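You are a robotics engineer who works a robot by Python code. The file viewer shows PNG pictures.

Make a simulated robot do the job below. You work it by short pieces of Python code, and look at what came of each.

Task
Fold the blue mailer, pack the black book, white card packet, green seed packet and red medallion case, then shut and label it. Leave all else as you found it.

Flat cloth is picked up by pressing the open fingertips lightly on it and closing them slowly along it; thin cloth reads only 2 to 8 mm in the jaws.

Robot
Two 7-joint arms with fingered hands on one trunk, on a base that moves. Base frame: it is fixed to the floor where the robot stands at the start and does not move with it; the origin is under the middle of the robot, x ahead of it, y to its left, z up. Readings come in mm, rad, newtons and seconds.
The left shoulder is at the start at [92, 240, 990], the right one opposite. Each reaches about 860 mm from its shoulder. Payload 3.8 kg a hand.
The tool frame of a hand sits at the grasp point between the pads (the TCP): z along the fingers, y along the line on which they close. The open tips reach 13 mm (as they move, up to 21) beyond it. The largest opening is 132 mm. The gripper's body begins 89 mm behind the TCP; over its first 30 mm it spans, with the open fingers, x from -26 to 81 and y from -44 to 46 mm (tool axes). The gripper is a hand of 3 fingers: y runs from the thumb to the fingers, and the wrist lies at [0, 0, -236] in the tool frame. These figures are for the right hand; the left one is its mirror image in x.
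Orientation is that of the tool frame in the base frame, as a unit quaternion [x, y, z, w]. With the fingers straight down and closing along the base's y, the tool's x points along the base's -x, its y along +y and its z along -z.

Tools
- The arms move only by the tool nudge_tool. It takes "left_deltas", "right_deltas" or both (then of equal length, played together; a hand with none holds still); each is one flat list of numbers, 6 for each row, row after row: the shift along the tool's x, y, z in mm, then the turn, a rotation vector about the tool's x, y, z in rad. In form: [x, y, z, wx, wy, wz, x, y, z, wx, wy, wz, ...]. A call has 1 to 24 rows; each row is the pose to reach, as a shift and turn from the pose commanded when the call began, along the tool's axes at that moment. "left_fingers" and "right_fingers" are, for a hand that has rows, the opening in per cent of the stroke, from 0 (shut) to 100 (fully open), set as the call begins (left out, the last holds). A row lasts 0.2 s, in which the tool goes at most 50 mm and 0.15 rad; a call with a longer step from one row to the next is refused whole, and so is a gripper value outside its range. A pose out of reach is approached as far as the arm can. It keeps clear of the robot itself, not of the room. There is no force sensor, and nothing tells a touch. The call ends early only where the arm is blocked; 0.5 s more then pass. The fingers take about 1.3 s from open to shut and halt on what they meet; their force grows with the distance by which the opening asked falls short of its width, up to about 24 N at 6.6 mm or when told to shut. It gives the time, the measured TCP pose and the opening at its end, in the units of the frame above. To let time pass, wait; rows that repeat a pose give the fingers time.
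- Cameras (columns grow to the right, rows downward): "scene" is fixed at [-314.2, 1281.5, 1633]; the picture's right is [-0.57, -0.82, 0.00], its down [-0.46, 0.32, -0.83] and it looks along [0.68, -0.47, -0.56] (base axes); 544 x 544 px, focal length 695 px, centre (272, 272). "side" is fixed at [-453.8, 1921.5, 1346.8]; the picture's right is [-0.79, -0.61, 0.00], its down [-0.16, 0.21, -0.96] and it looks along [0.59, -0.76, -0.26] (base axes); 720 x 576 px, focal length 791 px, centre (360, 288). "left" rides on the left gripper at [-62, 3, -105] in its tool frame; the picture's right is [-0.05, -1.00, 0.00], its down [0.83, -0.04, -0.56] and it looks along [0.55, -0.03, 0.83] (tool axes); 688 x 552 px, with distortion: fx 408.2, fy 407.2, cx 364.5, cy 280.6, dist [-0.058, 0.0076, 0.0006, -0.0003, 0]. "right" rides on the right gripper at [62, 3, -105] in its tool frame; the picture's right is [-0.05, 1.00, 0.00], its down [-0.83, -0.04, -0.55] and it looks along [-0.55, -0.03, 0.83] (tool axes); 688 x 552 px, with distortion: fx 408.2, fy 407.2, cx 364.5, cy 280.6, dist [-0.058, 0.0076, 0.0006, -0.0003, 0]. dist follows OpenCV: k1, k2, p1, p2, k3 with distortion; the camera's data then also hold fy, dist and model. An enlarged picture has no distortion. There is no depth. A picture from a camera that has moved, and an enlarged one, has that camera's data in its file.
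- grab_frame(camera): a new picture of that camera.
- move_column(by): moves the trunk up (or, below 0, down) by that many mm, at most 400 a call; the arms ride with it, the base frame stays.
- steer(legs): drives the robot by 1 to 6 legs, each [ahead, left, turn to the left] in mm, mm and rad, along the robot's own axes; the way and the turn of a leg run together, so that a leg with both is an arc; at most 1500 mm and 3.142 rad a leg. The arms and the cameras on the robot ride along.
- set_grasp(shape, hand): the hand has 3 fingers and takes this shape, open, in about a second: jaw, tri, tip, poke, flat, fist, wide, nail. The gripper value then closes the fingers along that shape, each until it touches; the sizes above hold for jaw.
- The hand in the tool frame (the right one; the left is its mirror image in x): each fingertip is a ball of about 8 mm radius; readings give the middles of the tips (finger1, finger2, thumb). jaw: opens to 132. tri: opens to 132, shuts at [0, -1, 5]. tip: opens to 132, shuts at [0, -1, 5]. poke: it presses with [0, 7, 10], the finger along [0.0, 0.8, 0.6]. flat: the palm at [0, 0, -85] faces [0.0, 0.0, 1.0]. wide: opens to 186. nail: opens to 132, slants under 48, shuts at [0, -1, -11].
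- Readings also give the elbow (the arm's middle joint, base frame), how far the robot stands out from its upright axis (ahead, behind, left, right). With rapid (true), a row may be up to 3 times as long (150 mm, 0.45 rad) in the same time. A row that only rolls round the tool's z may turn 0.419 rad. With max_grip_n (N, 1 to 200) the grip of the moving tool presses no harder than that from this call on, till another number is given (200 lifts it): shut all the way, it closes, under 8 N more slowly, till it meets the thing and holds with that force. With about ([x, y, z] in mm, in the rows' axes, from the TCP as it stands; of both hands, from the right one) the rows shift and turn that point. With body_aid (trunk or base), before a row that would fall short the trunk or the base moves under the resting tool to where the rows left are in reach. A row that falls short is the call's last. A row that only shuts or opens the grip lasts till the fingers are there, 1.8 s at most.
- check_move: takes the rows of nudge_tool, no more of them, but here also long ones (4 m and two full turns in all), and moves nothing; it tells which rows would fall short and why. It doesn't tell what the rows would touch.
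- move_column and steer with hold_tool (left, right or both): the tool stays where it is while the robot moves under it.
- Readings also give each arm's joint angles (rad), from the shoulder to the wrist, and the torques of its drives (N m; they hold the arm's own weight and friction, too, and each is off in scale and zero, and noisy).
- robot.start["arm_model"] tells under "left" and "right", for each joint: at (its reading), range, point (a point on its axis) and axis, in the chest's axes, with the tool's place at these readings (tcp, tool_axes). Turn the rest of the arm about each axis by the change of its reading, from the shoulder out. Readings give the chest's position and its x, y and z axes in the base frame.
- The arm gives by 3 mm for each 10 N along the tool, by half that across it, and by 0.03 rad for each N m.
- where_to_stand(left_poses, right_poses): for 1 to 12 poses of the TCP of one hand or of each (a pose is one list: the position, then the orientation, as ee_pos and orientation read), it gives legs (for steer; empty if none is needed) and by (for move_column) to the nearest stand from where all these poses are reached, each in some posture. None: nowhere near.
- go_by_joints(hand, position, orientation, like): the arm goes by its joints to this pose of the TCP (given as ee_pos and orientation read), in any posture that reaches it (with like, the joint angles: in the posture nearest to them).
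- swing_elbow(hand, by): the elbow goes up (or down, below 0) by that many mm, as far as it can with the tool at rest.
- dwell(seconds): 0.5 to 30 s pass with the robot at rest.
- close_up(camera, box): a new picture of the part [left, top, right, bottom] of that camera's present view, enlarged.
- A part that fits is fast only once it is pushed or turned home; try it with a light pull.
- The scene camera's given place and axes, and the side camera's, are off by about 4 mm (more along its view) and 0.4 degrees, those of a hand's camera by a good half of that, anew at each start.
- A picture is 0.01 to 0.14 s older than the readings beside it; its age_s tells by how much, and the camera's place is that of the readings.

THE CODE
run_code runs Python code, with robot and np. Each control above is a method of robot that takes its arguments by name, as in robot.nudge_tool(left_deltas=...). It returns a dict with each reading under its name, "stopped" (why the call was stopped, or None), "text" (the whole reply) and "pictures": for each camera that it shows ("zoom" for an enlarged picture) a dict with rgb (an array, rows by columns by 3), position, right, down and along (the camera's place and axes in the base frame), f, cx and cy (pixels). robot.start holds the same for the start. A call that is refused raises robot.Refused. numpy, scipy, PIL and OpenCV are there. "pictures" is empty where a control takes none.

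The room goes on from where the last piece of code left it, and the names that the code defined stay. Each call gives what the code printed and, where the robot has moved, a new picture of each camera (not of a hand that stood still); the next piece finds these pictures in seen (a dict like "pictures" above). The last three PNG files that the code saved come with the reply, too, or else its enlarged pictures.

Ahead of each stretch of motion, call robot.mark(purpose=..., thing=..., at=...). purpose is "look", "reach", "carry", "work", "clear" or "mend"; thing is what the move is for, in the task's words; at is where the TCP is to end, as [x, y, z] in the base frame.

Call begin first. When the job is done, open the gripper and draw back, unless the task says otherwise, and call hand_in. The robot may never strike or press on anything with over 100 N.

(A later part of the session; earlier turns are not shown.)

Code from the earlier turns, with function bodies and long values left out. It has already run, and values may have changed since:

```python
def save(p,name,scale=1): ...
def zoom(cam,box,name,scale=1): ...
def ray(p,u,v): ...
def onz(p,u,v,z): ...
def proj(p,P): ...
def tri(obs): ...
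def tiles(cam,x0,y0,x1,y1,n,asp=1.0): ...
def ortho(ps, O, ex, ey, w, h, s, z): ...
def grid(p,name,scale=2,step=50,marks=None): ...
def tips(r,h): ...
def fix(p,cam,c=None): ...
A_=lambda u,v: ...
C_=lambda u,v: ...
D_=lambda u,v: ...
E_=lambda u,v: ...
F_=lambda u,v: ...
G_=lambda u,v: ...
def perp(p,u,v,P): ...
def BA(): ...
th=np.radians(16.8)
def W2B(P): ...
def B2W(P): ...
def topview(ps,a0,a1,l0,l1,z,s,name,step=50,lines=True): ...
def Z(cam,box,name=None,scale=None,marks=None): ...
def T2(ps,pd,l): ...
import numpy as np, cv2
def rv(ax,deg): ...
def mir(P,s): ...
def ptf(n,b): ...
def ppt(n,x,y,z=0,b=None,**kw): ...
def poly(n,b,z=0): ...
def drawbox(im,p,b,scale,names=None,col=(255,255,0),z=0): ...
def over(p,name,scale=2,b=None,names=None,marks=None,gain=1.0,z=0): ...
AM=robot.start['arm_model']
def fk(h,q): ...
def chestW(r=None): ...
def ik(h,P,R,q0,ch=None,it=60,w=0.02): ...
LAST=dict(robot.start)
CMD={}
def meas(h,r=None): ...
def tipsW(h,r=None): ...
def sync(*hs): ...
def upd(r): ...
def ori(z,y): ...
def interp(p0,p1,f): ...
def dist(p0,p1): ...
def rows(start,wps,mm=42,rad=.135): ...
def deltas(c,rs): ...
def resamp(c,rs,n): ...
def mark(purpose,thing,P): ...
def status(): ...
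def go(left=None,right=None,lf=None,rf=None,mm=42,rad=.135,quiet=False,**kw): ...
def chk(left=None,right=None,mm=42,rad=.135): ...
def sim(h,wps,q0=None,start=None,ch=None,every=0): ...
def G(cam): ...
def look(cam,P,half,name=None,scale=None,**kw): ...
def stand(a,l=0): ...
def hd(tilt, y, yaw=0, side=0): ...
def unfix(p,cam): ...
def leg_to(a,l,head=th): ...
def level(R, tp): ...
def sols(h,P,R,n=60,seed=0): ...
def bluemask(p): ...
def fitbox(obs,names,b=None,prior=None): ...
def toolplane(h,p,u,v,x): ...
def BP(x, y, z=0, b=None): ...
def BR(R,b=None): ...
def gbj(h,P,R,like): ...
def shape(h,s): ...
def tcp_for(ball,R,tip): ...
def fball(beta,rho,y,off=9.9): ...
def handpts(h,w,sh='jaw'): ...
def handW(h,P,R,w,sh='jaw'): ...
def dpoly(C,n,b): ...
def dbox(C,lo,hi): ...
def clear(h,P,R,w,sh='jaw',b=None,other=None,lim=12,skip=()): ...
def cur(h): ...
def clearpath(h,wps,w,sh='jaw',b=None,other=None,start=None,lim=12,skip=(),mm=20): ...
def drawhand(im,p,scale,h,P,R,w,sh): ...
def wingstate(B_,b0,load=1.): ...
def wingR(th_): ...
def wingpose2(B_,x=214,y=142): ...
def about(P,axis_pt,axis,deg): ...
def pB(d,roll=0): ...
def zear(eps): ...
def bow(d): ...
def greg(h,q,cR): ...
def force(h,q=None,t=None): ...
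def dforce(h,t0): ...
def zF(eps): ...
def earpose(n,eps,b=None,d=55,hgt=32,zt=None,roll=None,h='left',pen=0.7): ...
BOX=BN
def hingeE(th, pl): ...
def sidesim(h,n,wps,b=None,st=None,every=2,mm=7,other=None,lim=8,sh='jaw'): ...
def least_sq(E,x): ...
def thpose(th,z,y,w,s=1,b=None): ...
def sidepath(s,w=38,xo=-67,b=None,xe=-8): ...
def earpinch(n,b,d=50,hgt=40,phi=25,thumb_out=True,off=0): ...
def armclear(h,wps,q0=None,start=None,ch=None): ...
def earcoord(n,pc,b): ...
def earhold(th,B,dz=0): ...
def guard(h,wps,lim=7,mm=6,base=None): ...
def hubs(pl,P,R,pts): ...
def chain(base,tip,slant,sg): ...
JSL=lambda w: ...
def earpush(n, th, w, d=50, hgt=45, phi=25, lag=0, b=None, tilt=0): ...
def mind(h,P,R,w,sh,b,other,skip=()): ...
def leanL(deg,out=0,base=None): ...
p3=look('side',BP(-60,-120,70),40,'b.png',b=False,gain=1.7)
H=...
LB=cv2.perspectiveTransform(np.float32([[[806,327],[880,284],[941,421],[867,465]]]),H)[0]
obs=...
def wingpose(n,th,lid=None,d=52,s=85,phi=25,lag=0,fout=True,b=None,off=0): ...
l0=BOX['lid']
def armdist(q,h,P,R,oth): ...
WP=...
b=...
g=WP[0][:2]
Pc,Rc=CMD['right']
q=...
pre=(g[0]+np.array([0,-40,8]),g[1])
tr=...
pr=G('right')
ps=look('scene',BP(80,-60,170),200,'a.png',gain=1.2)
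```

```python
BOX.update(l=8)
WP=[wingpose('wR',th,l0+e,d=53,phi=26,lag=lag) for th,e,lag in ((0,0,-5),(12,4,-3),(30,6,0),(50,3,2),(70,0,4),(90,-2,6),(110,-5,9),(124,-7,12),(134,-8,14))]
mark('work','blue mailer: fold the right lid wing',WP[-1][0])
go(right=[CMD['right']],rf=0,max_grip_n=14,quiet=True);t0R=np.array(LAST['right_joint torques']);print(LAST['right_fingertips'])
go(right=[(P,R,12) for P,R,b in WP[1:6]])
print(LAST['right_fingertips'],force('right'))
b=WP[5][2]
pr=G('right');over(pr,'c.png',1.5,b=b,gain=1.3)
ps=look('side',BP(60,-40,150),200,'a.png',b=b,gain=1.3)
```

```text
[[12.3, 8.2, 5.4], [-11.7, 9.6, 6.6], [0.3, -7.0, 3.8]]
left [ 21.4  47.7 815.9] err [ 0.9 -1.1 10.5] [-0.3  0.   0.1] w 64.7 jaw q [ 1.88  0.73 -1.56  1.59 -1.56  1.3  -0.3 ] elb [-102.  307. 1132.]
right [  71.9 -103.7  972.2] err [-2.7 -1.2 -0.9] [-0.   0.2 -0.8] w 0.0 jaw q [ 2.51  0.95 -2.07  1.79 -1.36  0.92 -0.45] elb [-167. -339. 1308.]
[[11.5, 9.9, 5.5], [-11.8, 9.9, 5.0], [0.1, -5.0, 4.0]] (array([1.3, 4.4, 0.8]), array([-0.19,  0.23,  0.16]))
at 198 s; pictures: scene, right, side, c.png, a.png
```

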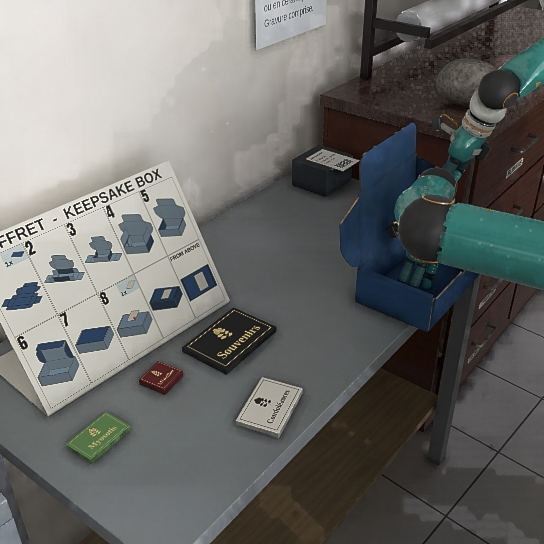

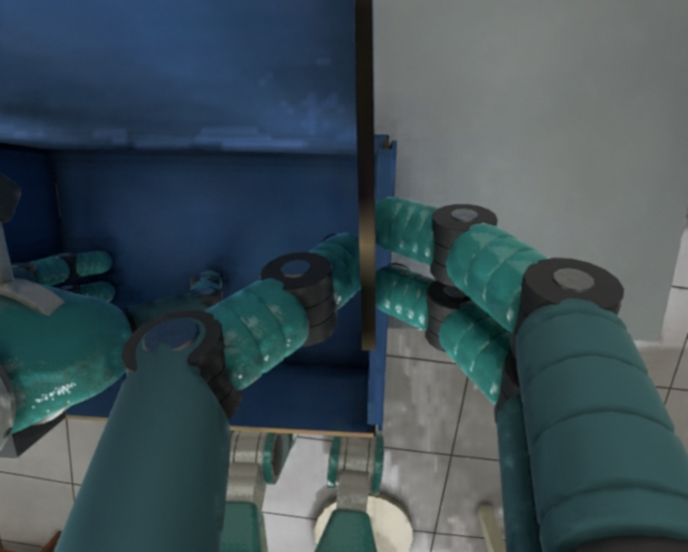

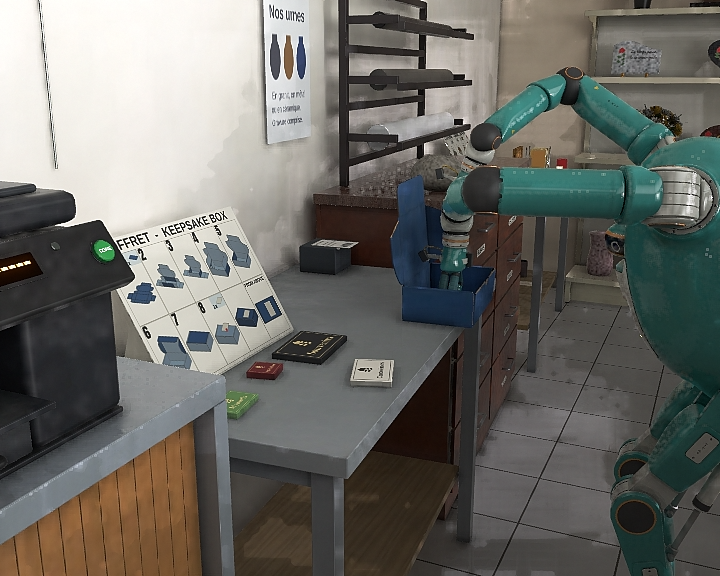

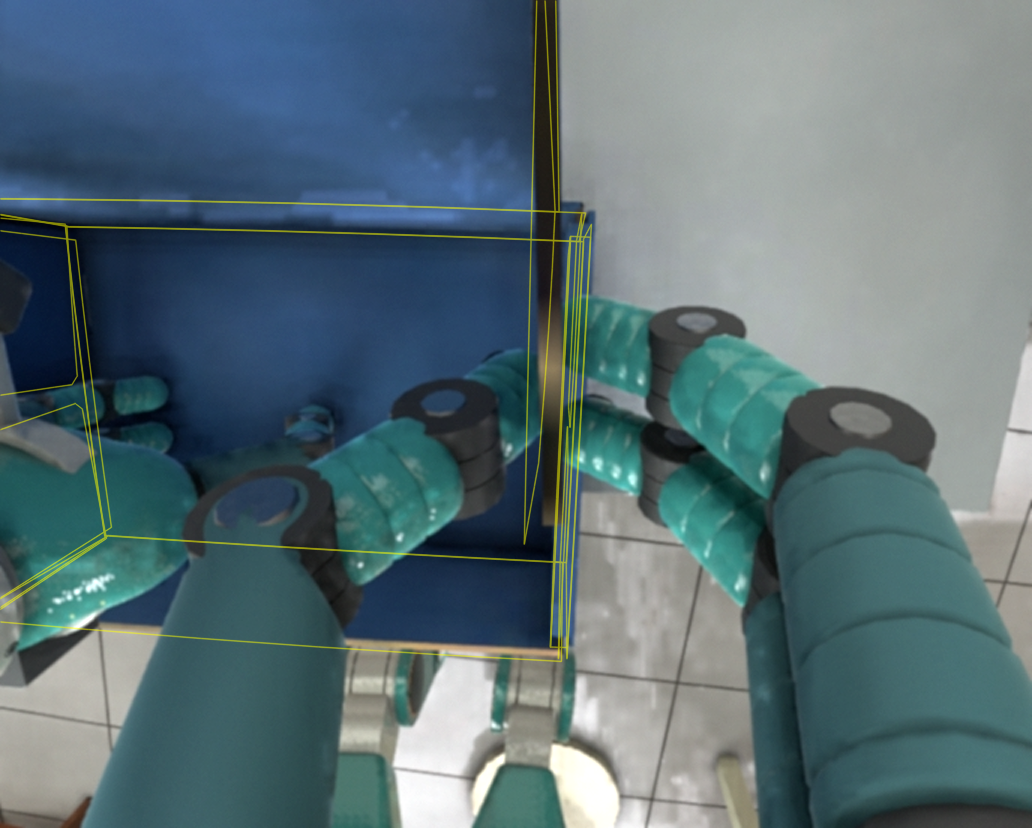

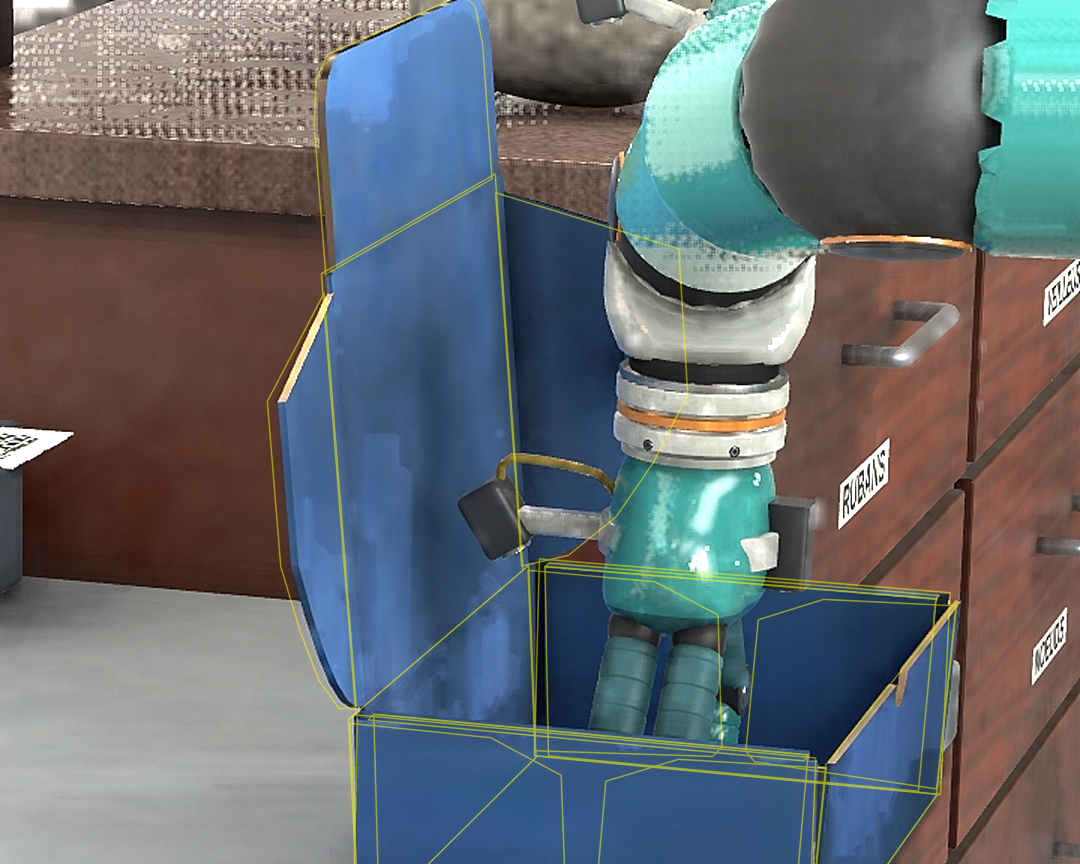

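```python
W2=[wingpose('wR',th,l0+e,d=53,phi=phi,lag=lag) for th,e,lag,phi in ((110,-4,9,26),(125,-6,13,27),(138,-7,17,28))]
print(clear('right',*W2[-1][:2],2,b=dict(W2[-1][2],wR=134),other=cur('left'),lim=25,skip=('wR',)))
go(right=[(P,R,12) for P,R,b in W2])
print(LAST['right_fingertips'],force('right'))
b=dict(W2[-1][2],wR=134)
pr=G('right');over(pr,'c.png',1.5,b=b,gain=1.3)
ps=look('side',BP(60,-40,150),200,'a.png',b=b,gain=1.3)
```

```text
['lid:thm 20', 'tuck:cam 15', 'other wrist:dbox 19']
left [ 21.6  47.8 816. ] err [ 1.1 -1.1 10.6] [-0.2 -0.2  0.4] w 64.7 jaw q [ 1.88  0.73 -1.56  1.59 -1.57  1.3  -0.3 ] elb [-102.  307. 1132.]
right [ 98.9 -64.8 972.5] err [-0.6 -3.2 -1. ] [-0.2  0.2 -0.9] w 0.0 jaw q [ 2.48  0.57 -2.08  1.34 -1.16  1.25  0.01] elb [-139. -221. 1293.]
[[12.0, 10.7, 4.8], [-11.9, 7.4, 5.1], [0.4, -6.4, 3.9]] (array([ 3.7,  5.1, -1.1]), array([0.13, 0.36, 0.09]))
at 200 s; pictures: scene, right, side, c.png, a.png
```

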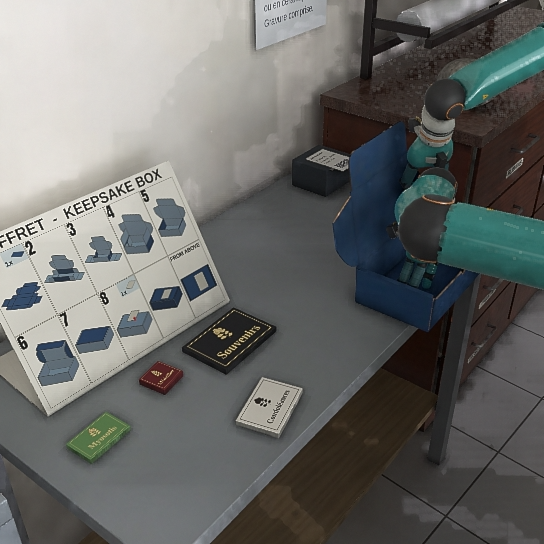

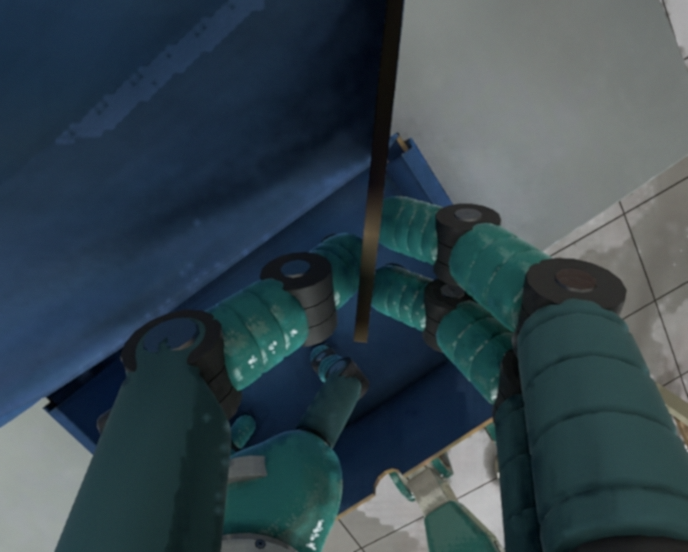

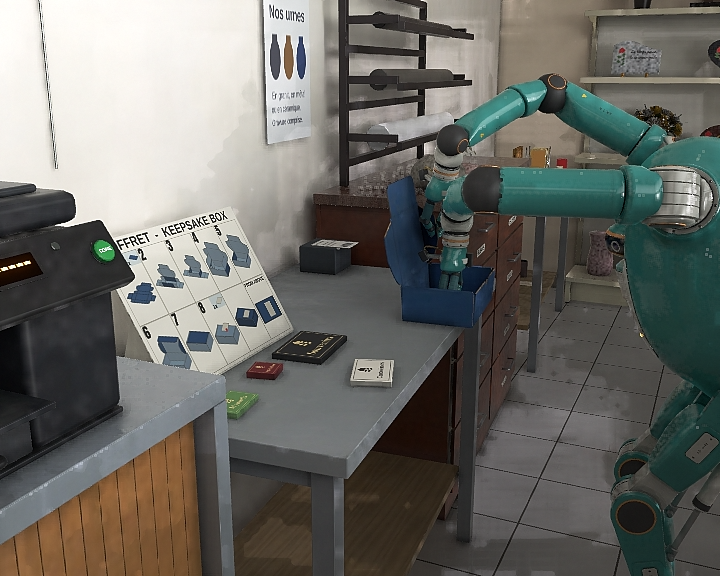

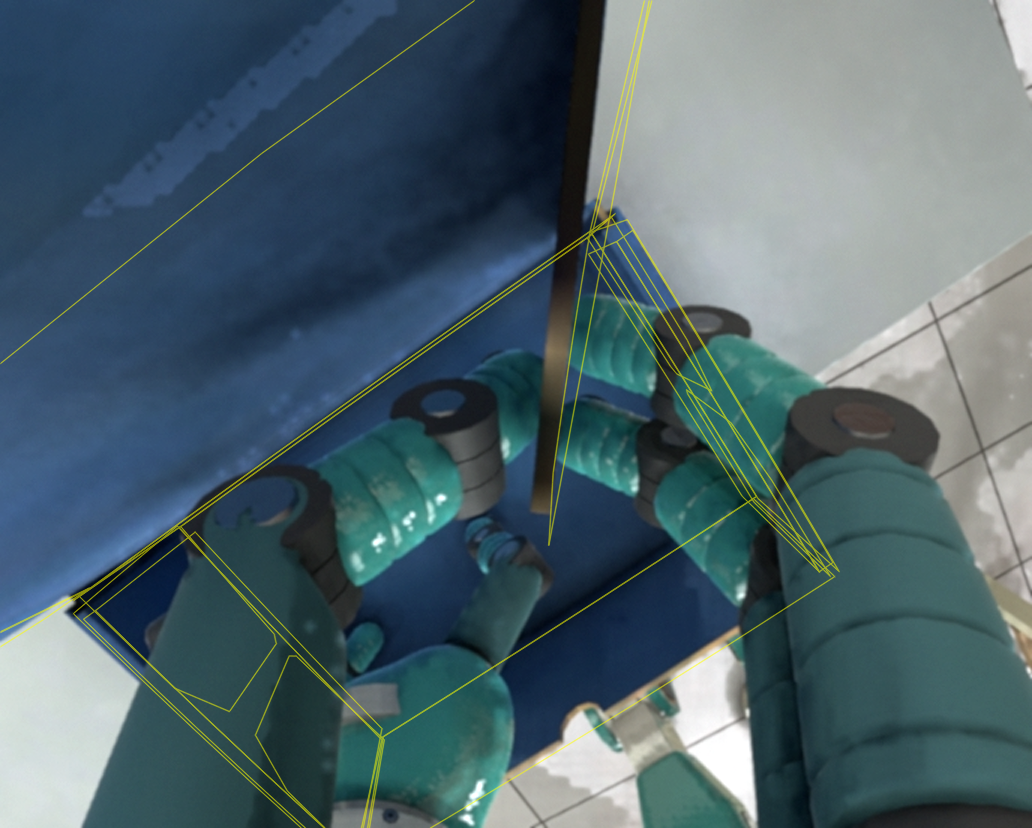

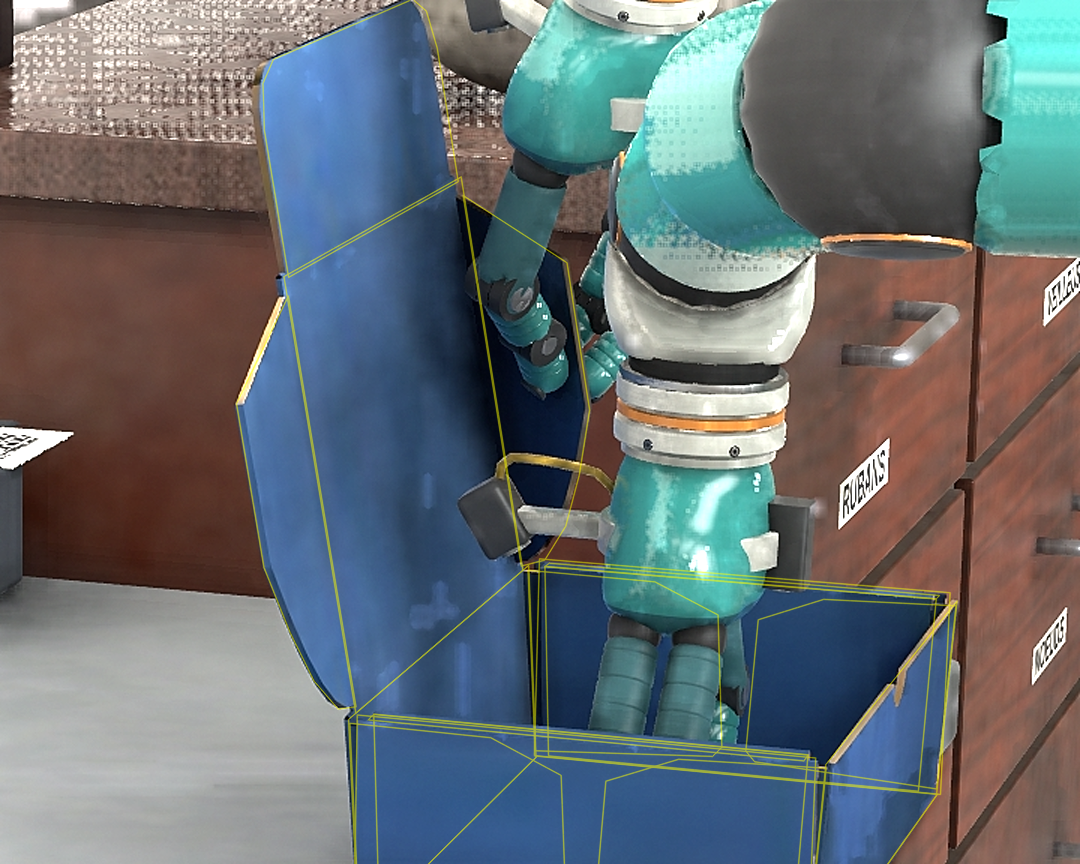

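```python
obs=[(ps,1.5,237,404,'wL',(280.7,181,0)),(ps,1.5,279,276,'lid',(311.7,112.3,0)),(ps,1.5,457,178,'lid',(311.7,-112.3,0)),(ps,1.5,565,262,'wR',(280.7,-181,0)),(ps,1.5,586,404,'wR',(224.7,-181,0)),(ps,1.5,346,712,'B',(156.7,121,0)),(ps,1.5,829,765,'F',(-156.6,121,0)),
(pr,1.5,540,513,'wR',(280.7,-181,0)),(pr,1.5,592,0,'wR',(298,-130.5,0))][:-1]+[(pr,1.5,592,199,'B',(156.7,-121,-1.4)),(pr,1.5,624,207,'SR',(80.4,-202.8,-1.4)),(pr,1.5,70,602,'B',(156.7,121,0))]
b2=fitbox(obs,['a','l','yaw','B','lid','wR'],b=b)
over(pr,'c.png',1.5,b=b2,gain=1.3)
```

```text
{'a': 36.4, 'l': 7.6, 'yaw': 2.0, 'B': 85.2, 'lid': -5.3, 'wR': 132.1} res [0.2 1.1 2.9 0.8 2.  2.9 0.7 2.8 3.  0.8 1. ]
at 200 s; pictures: c.png
```

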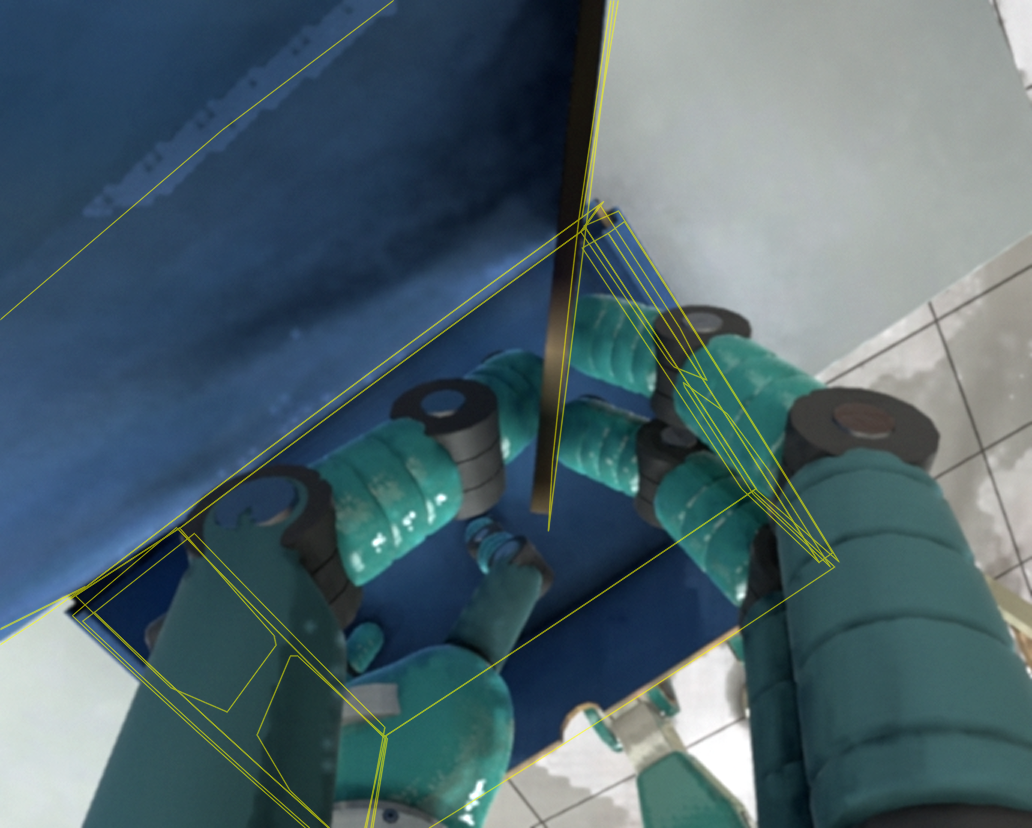

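```python
import os
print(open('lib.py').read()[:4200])
import inspect
print(BOX)
status()
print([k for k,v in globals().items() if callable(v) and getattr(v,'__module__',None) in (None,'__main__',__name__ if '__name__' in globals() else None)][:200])
```

```text
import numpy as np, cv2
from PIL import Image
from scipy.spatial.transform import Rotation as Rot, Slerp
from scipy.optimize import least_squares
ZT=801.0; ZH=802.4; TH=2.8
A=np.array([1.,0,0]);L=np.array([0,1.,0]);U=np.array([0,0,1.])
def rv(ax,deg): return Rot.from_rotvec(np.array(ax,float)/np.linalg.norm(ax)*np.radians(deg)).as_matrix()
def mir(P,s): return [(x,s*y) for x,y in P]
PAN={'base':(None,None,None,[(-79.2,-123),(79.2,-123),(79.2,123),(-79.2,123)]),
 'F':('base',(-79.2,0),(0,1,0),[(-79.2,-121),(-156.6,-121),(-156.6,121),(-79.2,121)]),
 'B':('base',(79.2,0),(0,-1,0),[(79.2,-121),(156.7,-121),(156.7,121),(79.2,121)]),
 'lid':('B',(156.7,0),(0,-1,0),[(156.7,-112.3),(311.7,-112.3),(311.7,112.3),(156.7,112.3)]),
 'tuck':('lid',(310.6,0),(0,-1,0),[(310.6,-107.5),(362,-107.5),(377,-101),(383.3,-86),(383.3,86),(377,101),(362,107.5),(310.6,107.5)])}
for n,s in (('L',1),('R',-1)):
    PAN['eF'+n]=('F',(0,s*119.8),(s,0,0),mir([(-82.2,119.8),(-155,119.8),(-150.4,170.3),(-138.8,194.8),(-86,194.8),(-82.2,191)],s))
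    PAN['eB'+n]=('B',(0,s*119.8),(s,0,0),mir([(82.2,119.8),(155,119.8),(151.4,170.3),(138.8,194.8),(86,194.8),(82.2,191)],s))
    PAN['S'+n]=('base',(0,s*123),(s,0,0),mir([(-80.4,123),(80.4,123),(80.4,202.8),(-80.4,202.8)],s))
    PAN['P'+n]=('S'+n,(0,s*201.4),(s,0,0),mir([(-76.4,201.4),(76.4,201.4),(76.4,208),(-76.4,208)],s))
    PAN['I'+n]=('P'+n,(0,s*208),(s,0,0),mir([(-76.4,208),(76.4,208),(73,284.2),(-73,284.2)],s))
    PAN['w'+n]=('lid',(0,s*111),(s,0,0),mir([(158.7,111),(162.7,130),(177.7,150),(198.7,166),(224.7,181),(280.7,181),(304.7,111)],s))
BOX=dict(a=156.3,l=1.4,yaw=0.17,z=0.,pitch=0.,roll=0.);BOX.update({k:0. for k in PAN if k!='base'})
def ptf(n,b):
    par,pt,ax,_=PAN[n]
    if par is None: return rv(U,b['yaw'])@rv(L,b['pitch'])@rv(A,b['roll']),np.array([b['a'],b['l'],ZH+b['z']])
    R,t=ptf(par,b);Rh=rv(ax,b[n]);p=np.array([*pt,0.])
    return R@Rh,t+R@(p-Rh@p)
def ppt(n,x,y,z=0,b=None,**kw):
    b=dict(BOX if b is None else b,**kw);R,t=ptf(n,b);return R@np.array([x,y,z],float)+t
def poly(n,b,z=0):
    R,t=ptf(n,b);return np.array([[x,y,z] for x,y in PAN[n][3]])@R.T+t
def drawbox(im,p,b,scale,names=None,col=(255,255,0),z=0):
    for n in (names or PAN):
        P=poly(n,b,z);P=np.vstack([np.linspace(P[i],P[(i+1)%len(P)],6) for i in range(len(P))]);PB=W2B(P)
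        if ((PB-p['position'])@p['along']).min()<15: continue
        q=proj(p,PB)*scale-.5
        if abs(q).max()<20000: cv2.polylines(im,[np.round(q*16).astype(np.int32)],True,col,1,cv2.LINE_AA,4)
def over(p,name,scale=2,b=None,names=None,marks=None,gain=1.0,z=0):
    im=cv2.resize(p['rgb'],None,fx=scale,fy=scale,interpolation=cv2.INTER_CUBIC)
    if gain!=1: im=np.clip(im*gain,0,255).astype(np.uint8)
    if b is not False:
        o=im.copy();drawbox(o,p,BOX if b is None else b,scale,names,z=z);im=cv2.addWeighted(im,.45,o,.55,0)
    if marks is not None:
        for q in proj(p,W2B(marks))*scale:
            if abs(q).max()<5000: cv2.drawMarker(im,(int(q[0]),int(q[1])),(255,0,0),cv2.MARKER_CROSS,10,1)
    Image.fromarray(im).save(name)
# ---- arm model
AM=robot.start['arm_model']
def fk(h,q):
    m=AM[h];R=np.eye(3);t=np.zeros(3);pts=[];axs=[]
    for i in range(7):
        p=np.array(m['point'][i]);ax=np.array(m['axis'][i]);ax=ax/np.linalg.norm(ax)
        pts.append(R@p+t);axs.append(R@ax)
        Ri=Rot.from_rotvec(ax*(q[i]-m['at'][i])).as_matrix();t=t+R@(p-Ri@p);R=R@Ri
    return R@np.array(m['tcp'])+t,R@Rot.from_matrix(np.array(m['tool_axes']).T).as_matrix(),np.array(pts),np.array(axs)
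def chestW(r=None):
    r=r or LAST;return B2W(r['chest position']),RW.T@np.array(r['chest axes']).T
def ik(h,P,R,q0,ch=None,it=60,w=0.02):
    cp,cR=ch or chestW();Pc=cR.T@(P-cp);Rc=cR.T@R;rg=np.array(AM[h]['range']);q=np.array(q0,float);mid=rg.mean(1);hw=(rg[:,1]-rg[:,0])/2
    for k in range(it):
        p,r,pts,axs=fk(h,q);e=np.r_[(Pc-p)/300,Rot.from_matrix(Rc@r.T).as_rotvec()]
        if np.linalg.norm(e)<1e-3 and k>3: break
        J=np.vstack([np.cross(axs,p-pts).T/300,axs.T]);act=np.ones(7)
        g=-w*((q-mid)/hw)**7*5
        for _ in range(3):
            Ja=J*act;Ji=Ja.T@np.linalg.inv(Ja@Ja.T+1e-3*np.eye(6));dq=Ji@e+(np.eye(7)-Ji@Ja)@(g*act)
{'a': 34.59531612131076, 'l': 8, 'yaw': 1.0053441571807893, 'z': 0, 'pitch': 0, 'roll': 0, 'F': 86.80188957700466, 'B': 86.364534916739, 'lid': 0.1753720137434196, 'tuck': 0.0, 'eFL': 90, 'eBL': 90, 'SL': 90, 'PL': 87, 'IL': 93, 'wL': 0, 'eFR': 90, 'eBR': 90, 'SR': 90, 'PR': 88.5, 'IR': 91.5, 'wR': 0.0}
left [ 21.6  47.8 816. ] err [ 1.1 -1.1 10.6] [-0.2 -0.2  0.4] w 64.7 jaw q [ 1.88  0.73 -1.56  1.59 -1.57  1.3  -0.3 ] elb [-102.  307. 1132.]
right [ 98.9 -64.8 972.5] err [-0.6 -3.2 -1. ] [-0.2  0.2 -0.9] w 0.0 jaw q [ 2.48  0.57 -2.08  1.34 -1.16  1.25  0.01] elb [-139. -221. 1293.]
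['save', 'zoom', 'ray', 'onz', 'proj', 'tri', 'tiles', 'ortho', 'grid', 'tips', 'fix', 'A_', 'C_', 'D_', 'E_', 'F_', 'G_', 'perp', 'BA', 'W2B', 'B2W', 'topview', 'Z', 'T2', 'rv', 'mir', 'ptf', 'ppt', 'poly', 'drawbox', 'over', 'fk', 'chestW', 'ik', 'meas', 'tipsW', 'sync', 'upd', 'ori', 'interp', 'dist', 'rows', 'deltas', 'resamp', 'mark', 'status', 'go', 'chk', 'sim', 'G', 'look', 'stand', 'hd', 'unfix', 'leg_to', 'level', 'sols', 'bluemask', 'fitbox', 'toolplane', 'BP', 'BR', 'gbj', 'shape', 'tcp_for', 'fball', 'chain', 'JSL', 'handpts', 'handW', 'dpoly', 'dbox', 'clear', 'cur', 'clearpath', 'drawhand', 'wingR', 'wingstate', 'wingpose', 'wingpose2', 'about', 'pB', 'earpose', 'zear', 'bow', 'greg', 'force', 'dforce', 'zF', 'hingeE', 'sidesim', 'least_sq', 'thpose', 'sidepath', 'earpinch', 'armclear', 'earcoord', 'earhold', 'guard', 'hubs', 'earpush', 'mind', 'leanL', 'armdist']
at 200 s; pictures: none, as the robot has not moved
```

```python
p=look('scene',[60,10,900],260,'a.png',gain=1.2)
p=look('side',[60,10,900],260,'b.png',gain=1.2)
over(G('right'),'c.png',1.5,b=False)
```

```text
at 200 s; pictures: a.png, b.png, c.png
```

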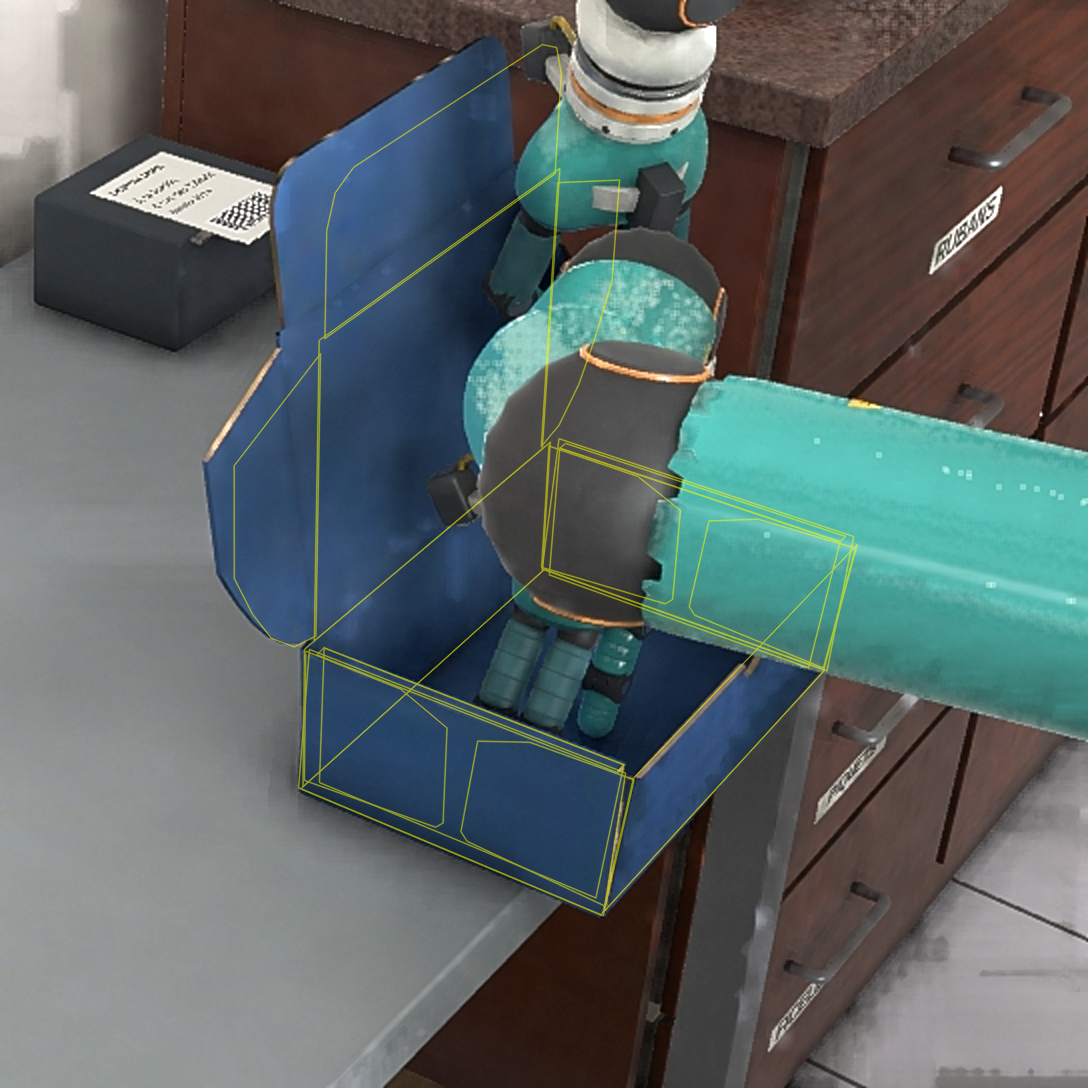

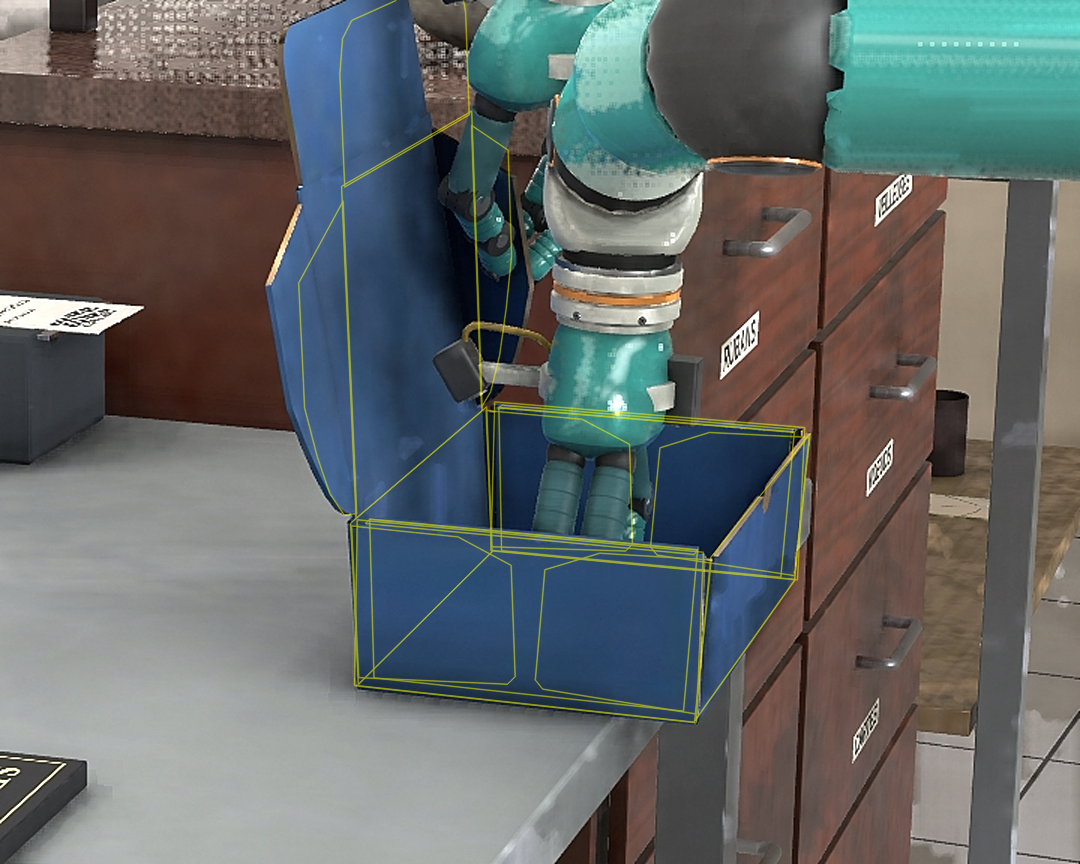

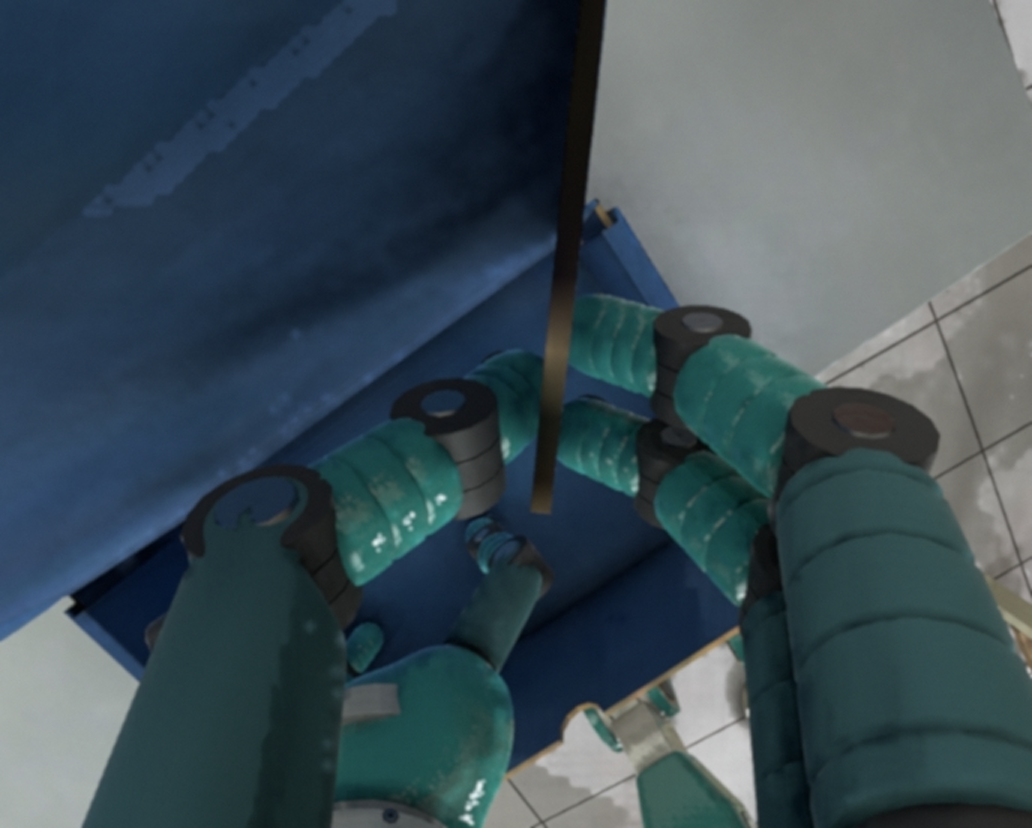

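```python
ps=look('scene',[60,10,900],260);pd=look('side',[60,10,900],260)
obs=[(ps,2,205,460,'wL',(280.7,181,0)),(pd,1.5,268,286,'wL',(280.7,181,0)),(ps,2,281,332,'lid',(311.7,112.3,0)),(pd,1.5,301,186,'lid',(311.7,112.3,0)),
 (ps,2,302,790,'base',(80.4,124,0)),(pd,1.5,357,687,'base',(80.4,124,0)),(ps,2,604,914,'base',(-80.4,124,0)),(pd,1.5,696,721,'base',(-80.4,124,0)),(ps,2,305,650,'B',(156.7,121,0)),(pd,1.5,351,519,'B',(156.7,121,0))]
bb=fitbox(obs,['a','l','yaw','B','lid'])
T=tipsW('right');R_,t_=ptf('lid',bb);Q=(T-t_)@R_;print(Q.round(1))
m=(Q[0]+Q[1])/4+Q[2]/2;print('angle',np.degrees(np.arctan2(m[2],-(m[1]+111))), 'd',np.hypot(m[2],m[1]+111))
bb['wR']=float(np.degrees(np.arctan2(m[2],-(m[1]+111))))
over(G('right'),'c.png',1.5,b=bb,names=['wR','lid','SR','B','F'],gain=1.5);over(pd,'b.png',1.5,b=bb,names=['wR','lid','wL','tuck'],gain=1.4)
```

```text
{'a': 35.2, 'l': 6.5, 'yaw': 1.6, 'B': 86.0, 'lid': -6.6} res [0.6 0.7 0.5 1.3 1.4 0.9 0.9 1.1 0.7 1.8]
[[245.  -88.9  34.6]
 [233.6 -74.8  50.5]
 [240.4 -68.7  34.4]]
angle 132.86220117320244 d 52.485701831495376
at 200 s; pictures: c.png, b.png
```

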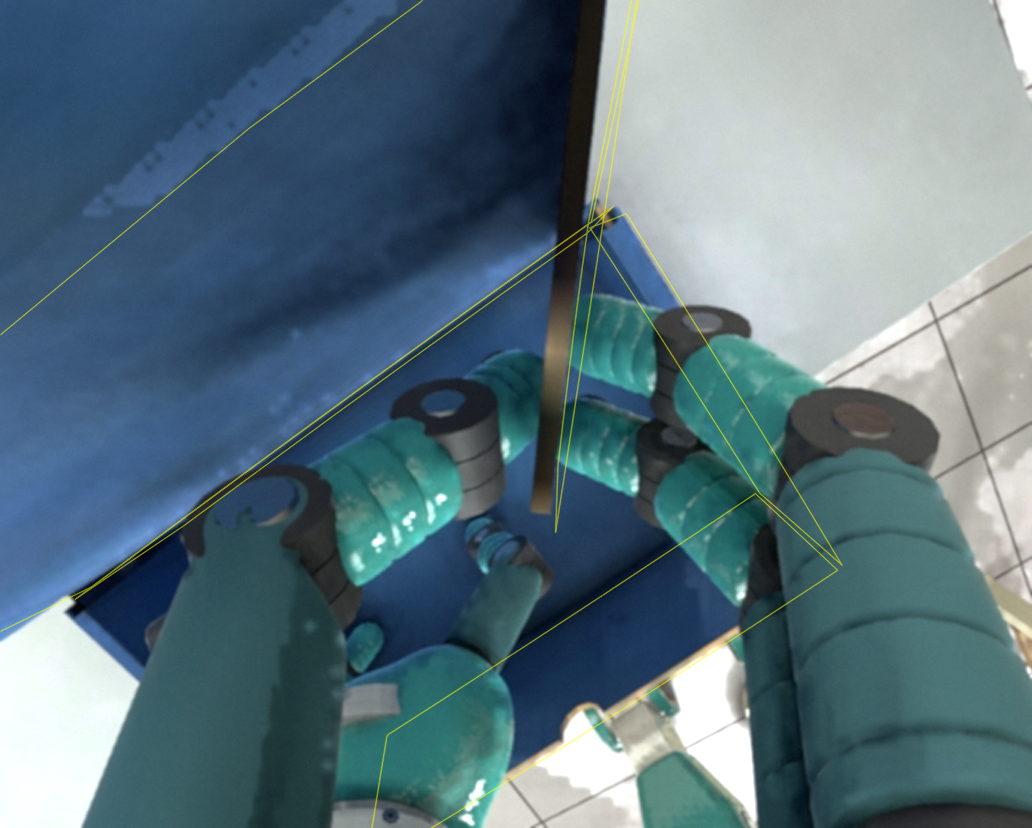

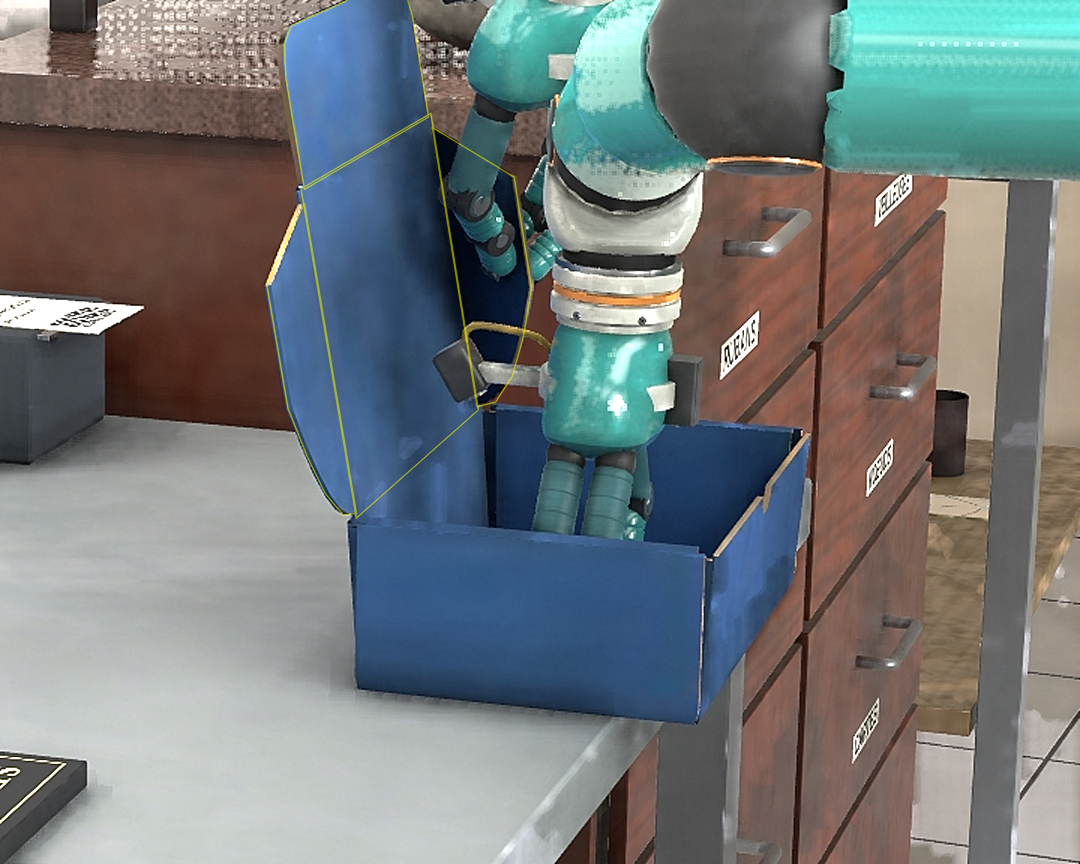

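```python
print({k:LAST[k] for k in LAST if 'stand' in k or 'robot' in k or 'chest' in k or 'column' in k or 'trunk' in k})
print(np.array(AM['left']['range']).round(2).tolist()); print(np.array(AM['right']['range']).round(2).tolist())
print(B2W([*LAST['robot x, y, heading'][:2],0]), th)
P,R=meas('right');print(clear('right',P,R,0,'jaw',bb,cur('left'),lim=15,skip=('wR',)))
W3=[wingpose('wR',t_,l0+e,d=53,phi=ph,lag=lg) for t_,e,lg,ph in ((141,-7,19,28),(125,-5,13,27),(108,-2,8,26),(90,0,4,26))]
for w in W3: print(w[0].round(1),clear('right',w[0],w[1],3,'jaw',w[2],cur('left'),lim=15,skip=('wR',)))
```

```text
{'trunk travel left (down, up)': [-417.0, 64.0], 'robot x, y, heading': [-26.4, 206.7, 0.29], 'stands out': [638.0, 280.0, 380.0, 301.0], 'chest position': [-1.1, 214.4, 1116.8], 'chest axes': [[0.8898, 0.2703, -0.3677], [-0.2905, 0.9569, 0.0005], [0.352, 0.1064, 0.9299]]}
[[-1.15, 2.97], [-0.4, 2.57], [-2.57, 2.57], [0.03, 2.51], [-2.86, 2.86], [-2.01, 2.01], [-3.0, 3.0]]
[[-1.15, 2.97], [-0.4, 2.57], [-2.57, 2.57], [0.03, 2.51], [-2.86, 2.86], [-2.01, 2.01], [-3.0, 3.0]]
[-490.53659433   -2.42273001    0.        ] 0.2932153143350474
['other wrist:dbox 21']
[101.6 -59.7 973.1] ['tuck:cam 13', 'other wrist:dbox 17']
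[ 88.5 -71.  974. ] []
[ 76.9 -85.6 972.9] []
[  71.4 -102.5  971.5] []
at 200 s; pictures: none, as the robot has not moved
```

```python
W3=[wingpose('wR',t_,l0+e,d=53,phi=ph,lag=lg) for t_,e,lg,ph in ((140.5,-7,18.5,28),(125,-5,13,27),(108,-2,8,26),(90,0,4,26))]
mark('work','blue mailer: right lid wing',W3[-1][0])
go(right=[w[:2] for w in W3],mm=16,rad=.12)
pd=look('side',[60,10,900],260,'b.png',b=W3[-1][2],gain=1.3);over(G('right'),'c.png',1.5,b=W3[-1][2],names=['wR','lid','SR','B','F'],gain=1.5)
```

```text
left [ 21.4  47.8 816. ] err [ 1.  -1.  10.6] [-0.3 -0.2  0.2] w 64.7 jaw q [ 1.87  0.73 -1.56  1.58 -1.57  1.29 -0.3 ] elb [-106.  306. 1134.]
right [  70.7 -103.6  969.9] err [-0.7 -1.1 -1.6] [-0.   0.3 -0.3] w 0.0 jaw q [ 2.52  0.94 -2.1   1.83 -1.43  0.89 -0.35] elb [-167. -337. 1317.]
at 202 s; pictures: scene, right, side, b.png, c.png
```

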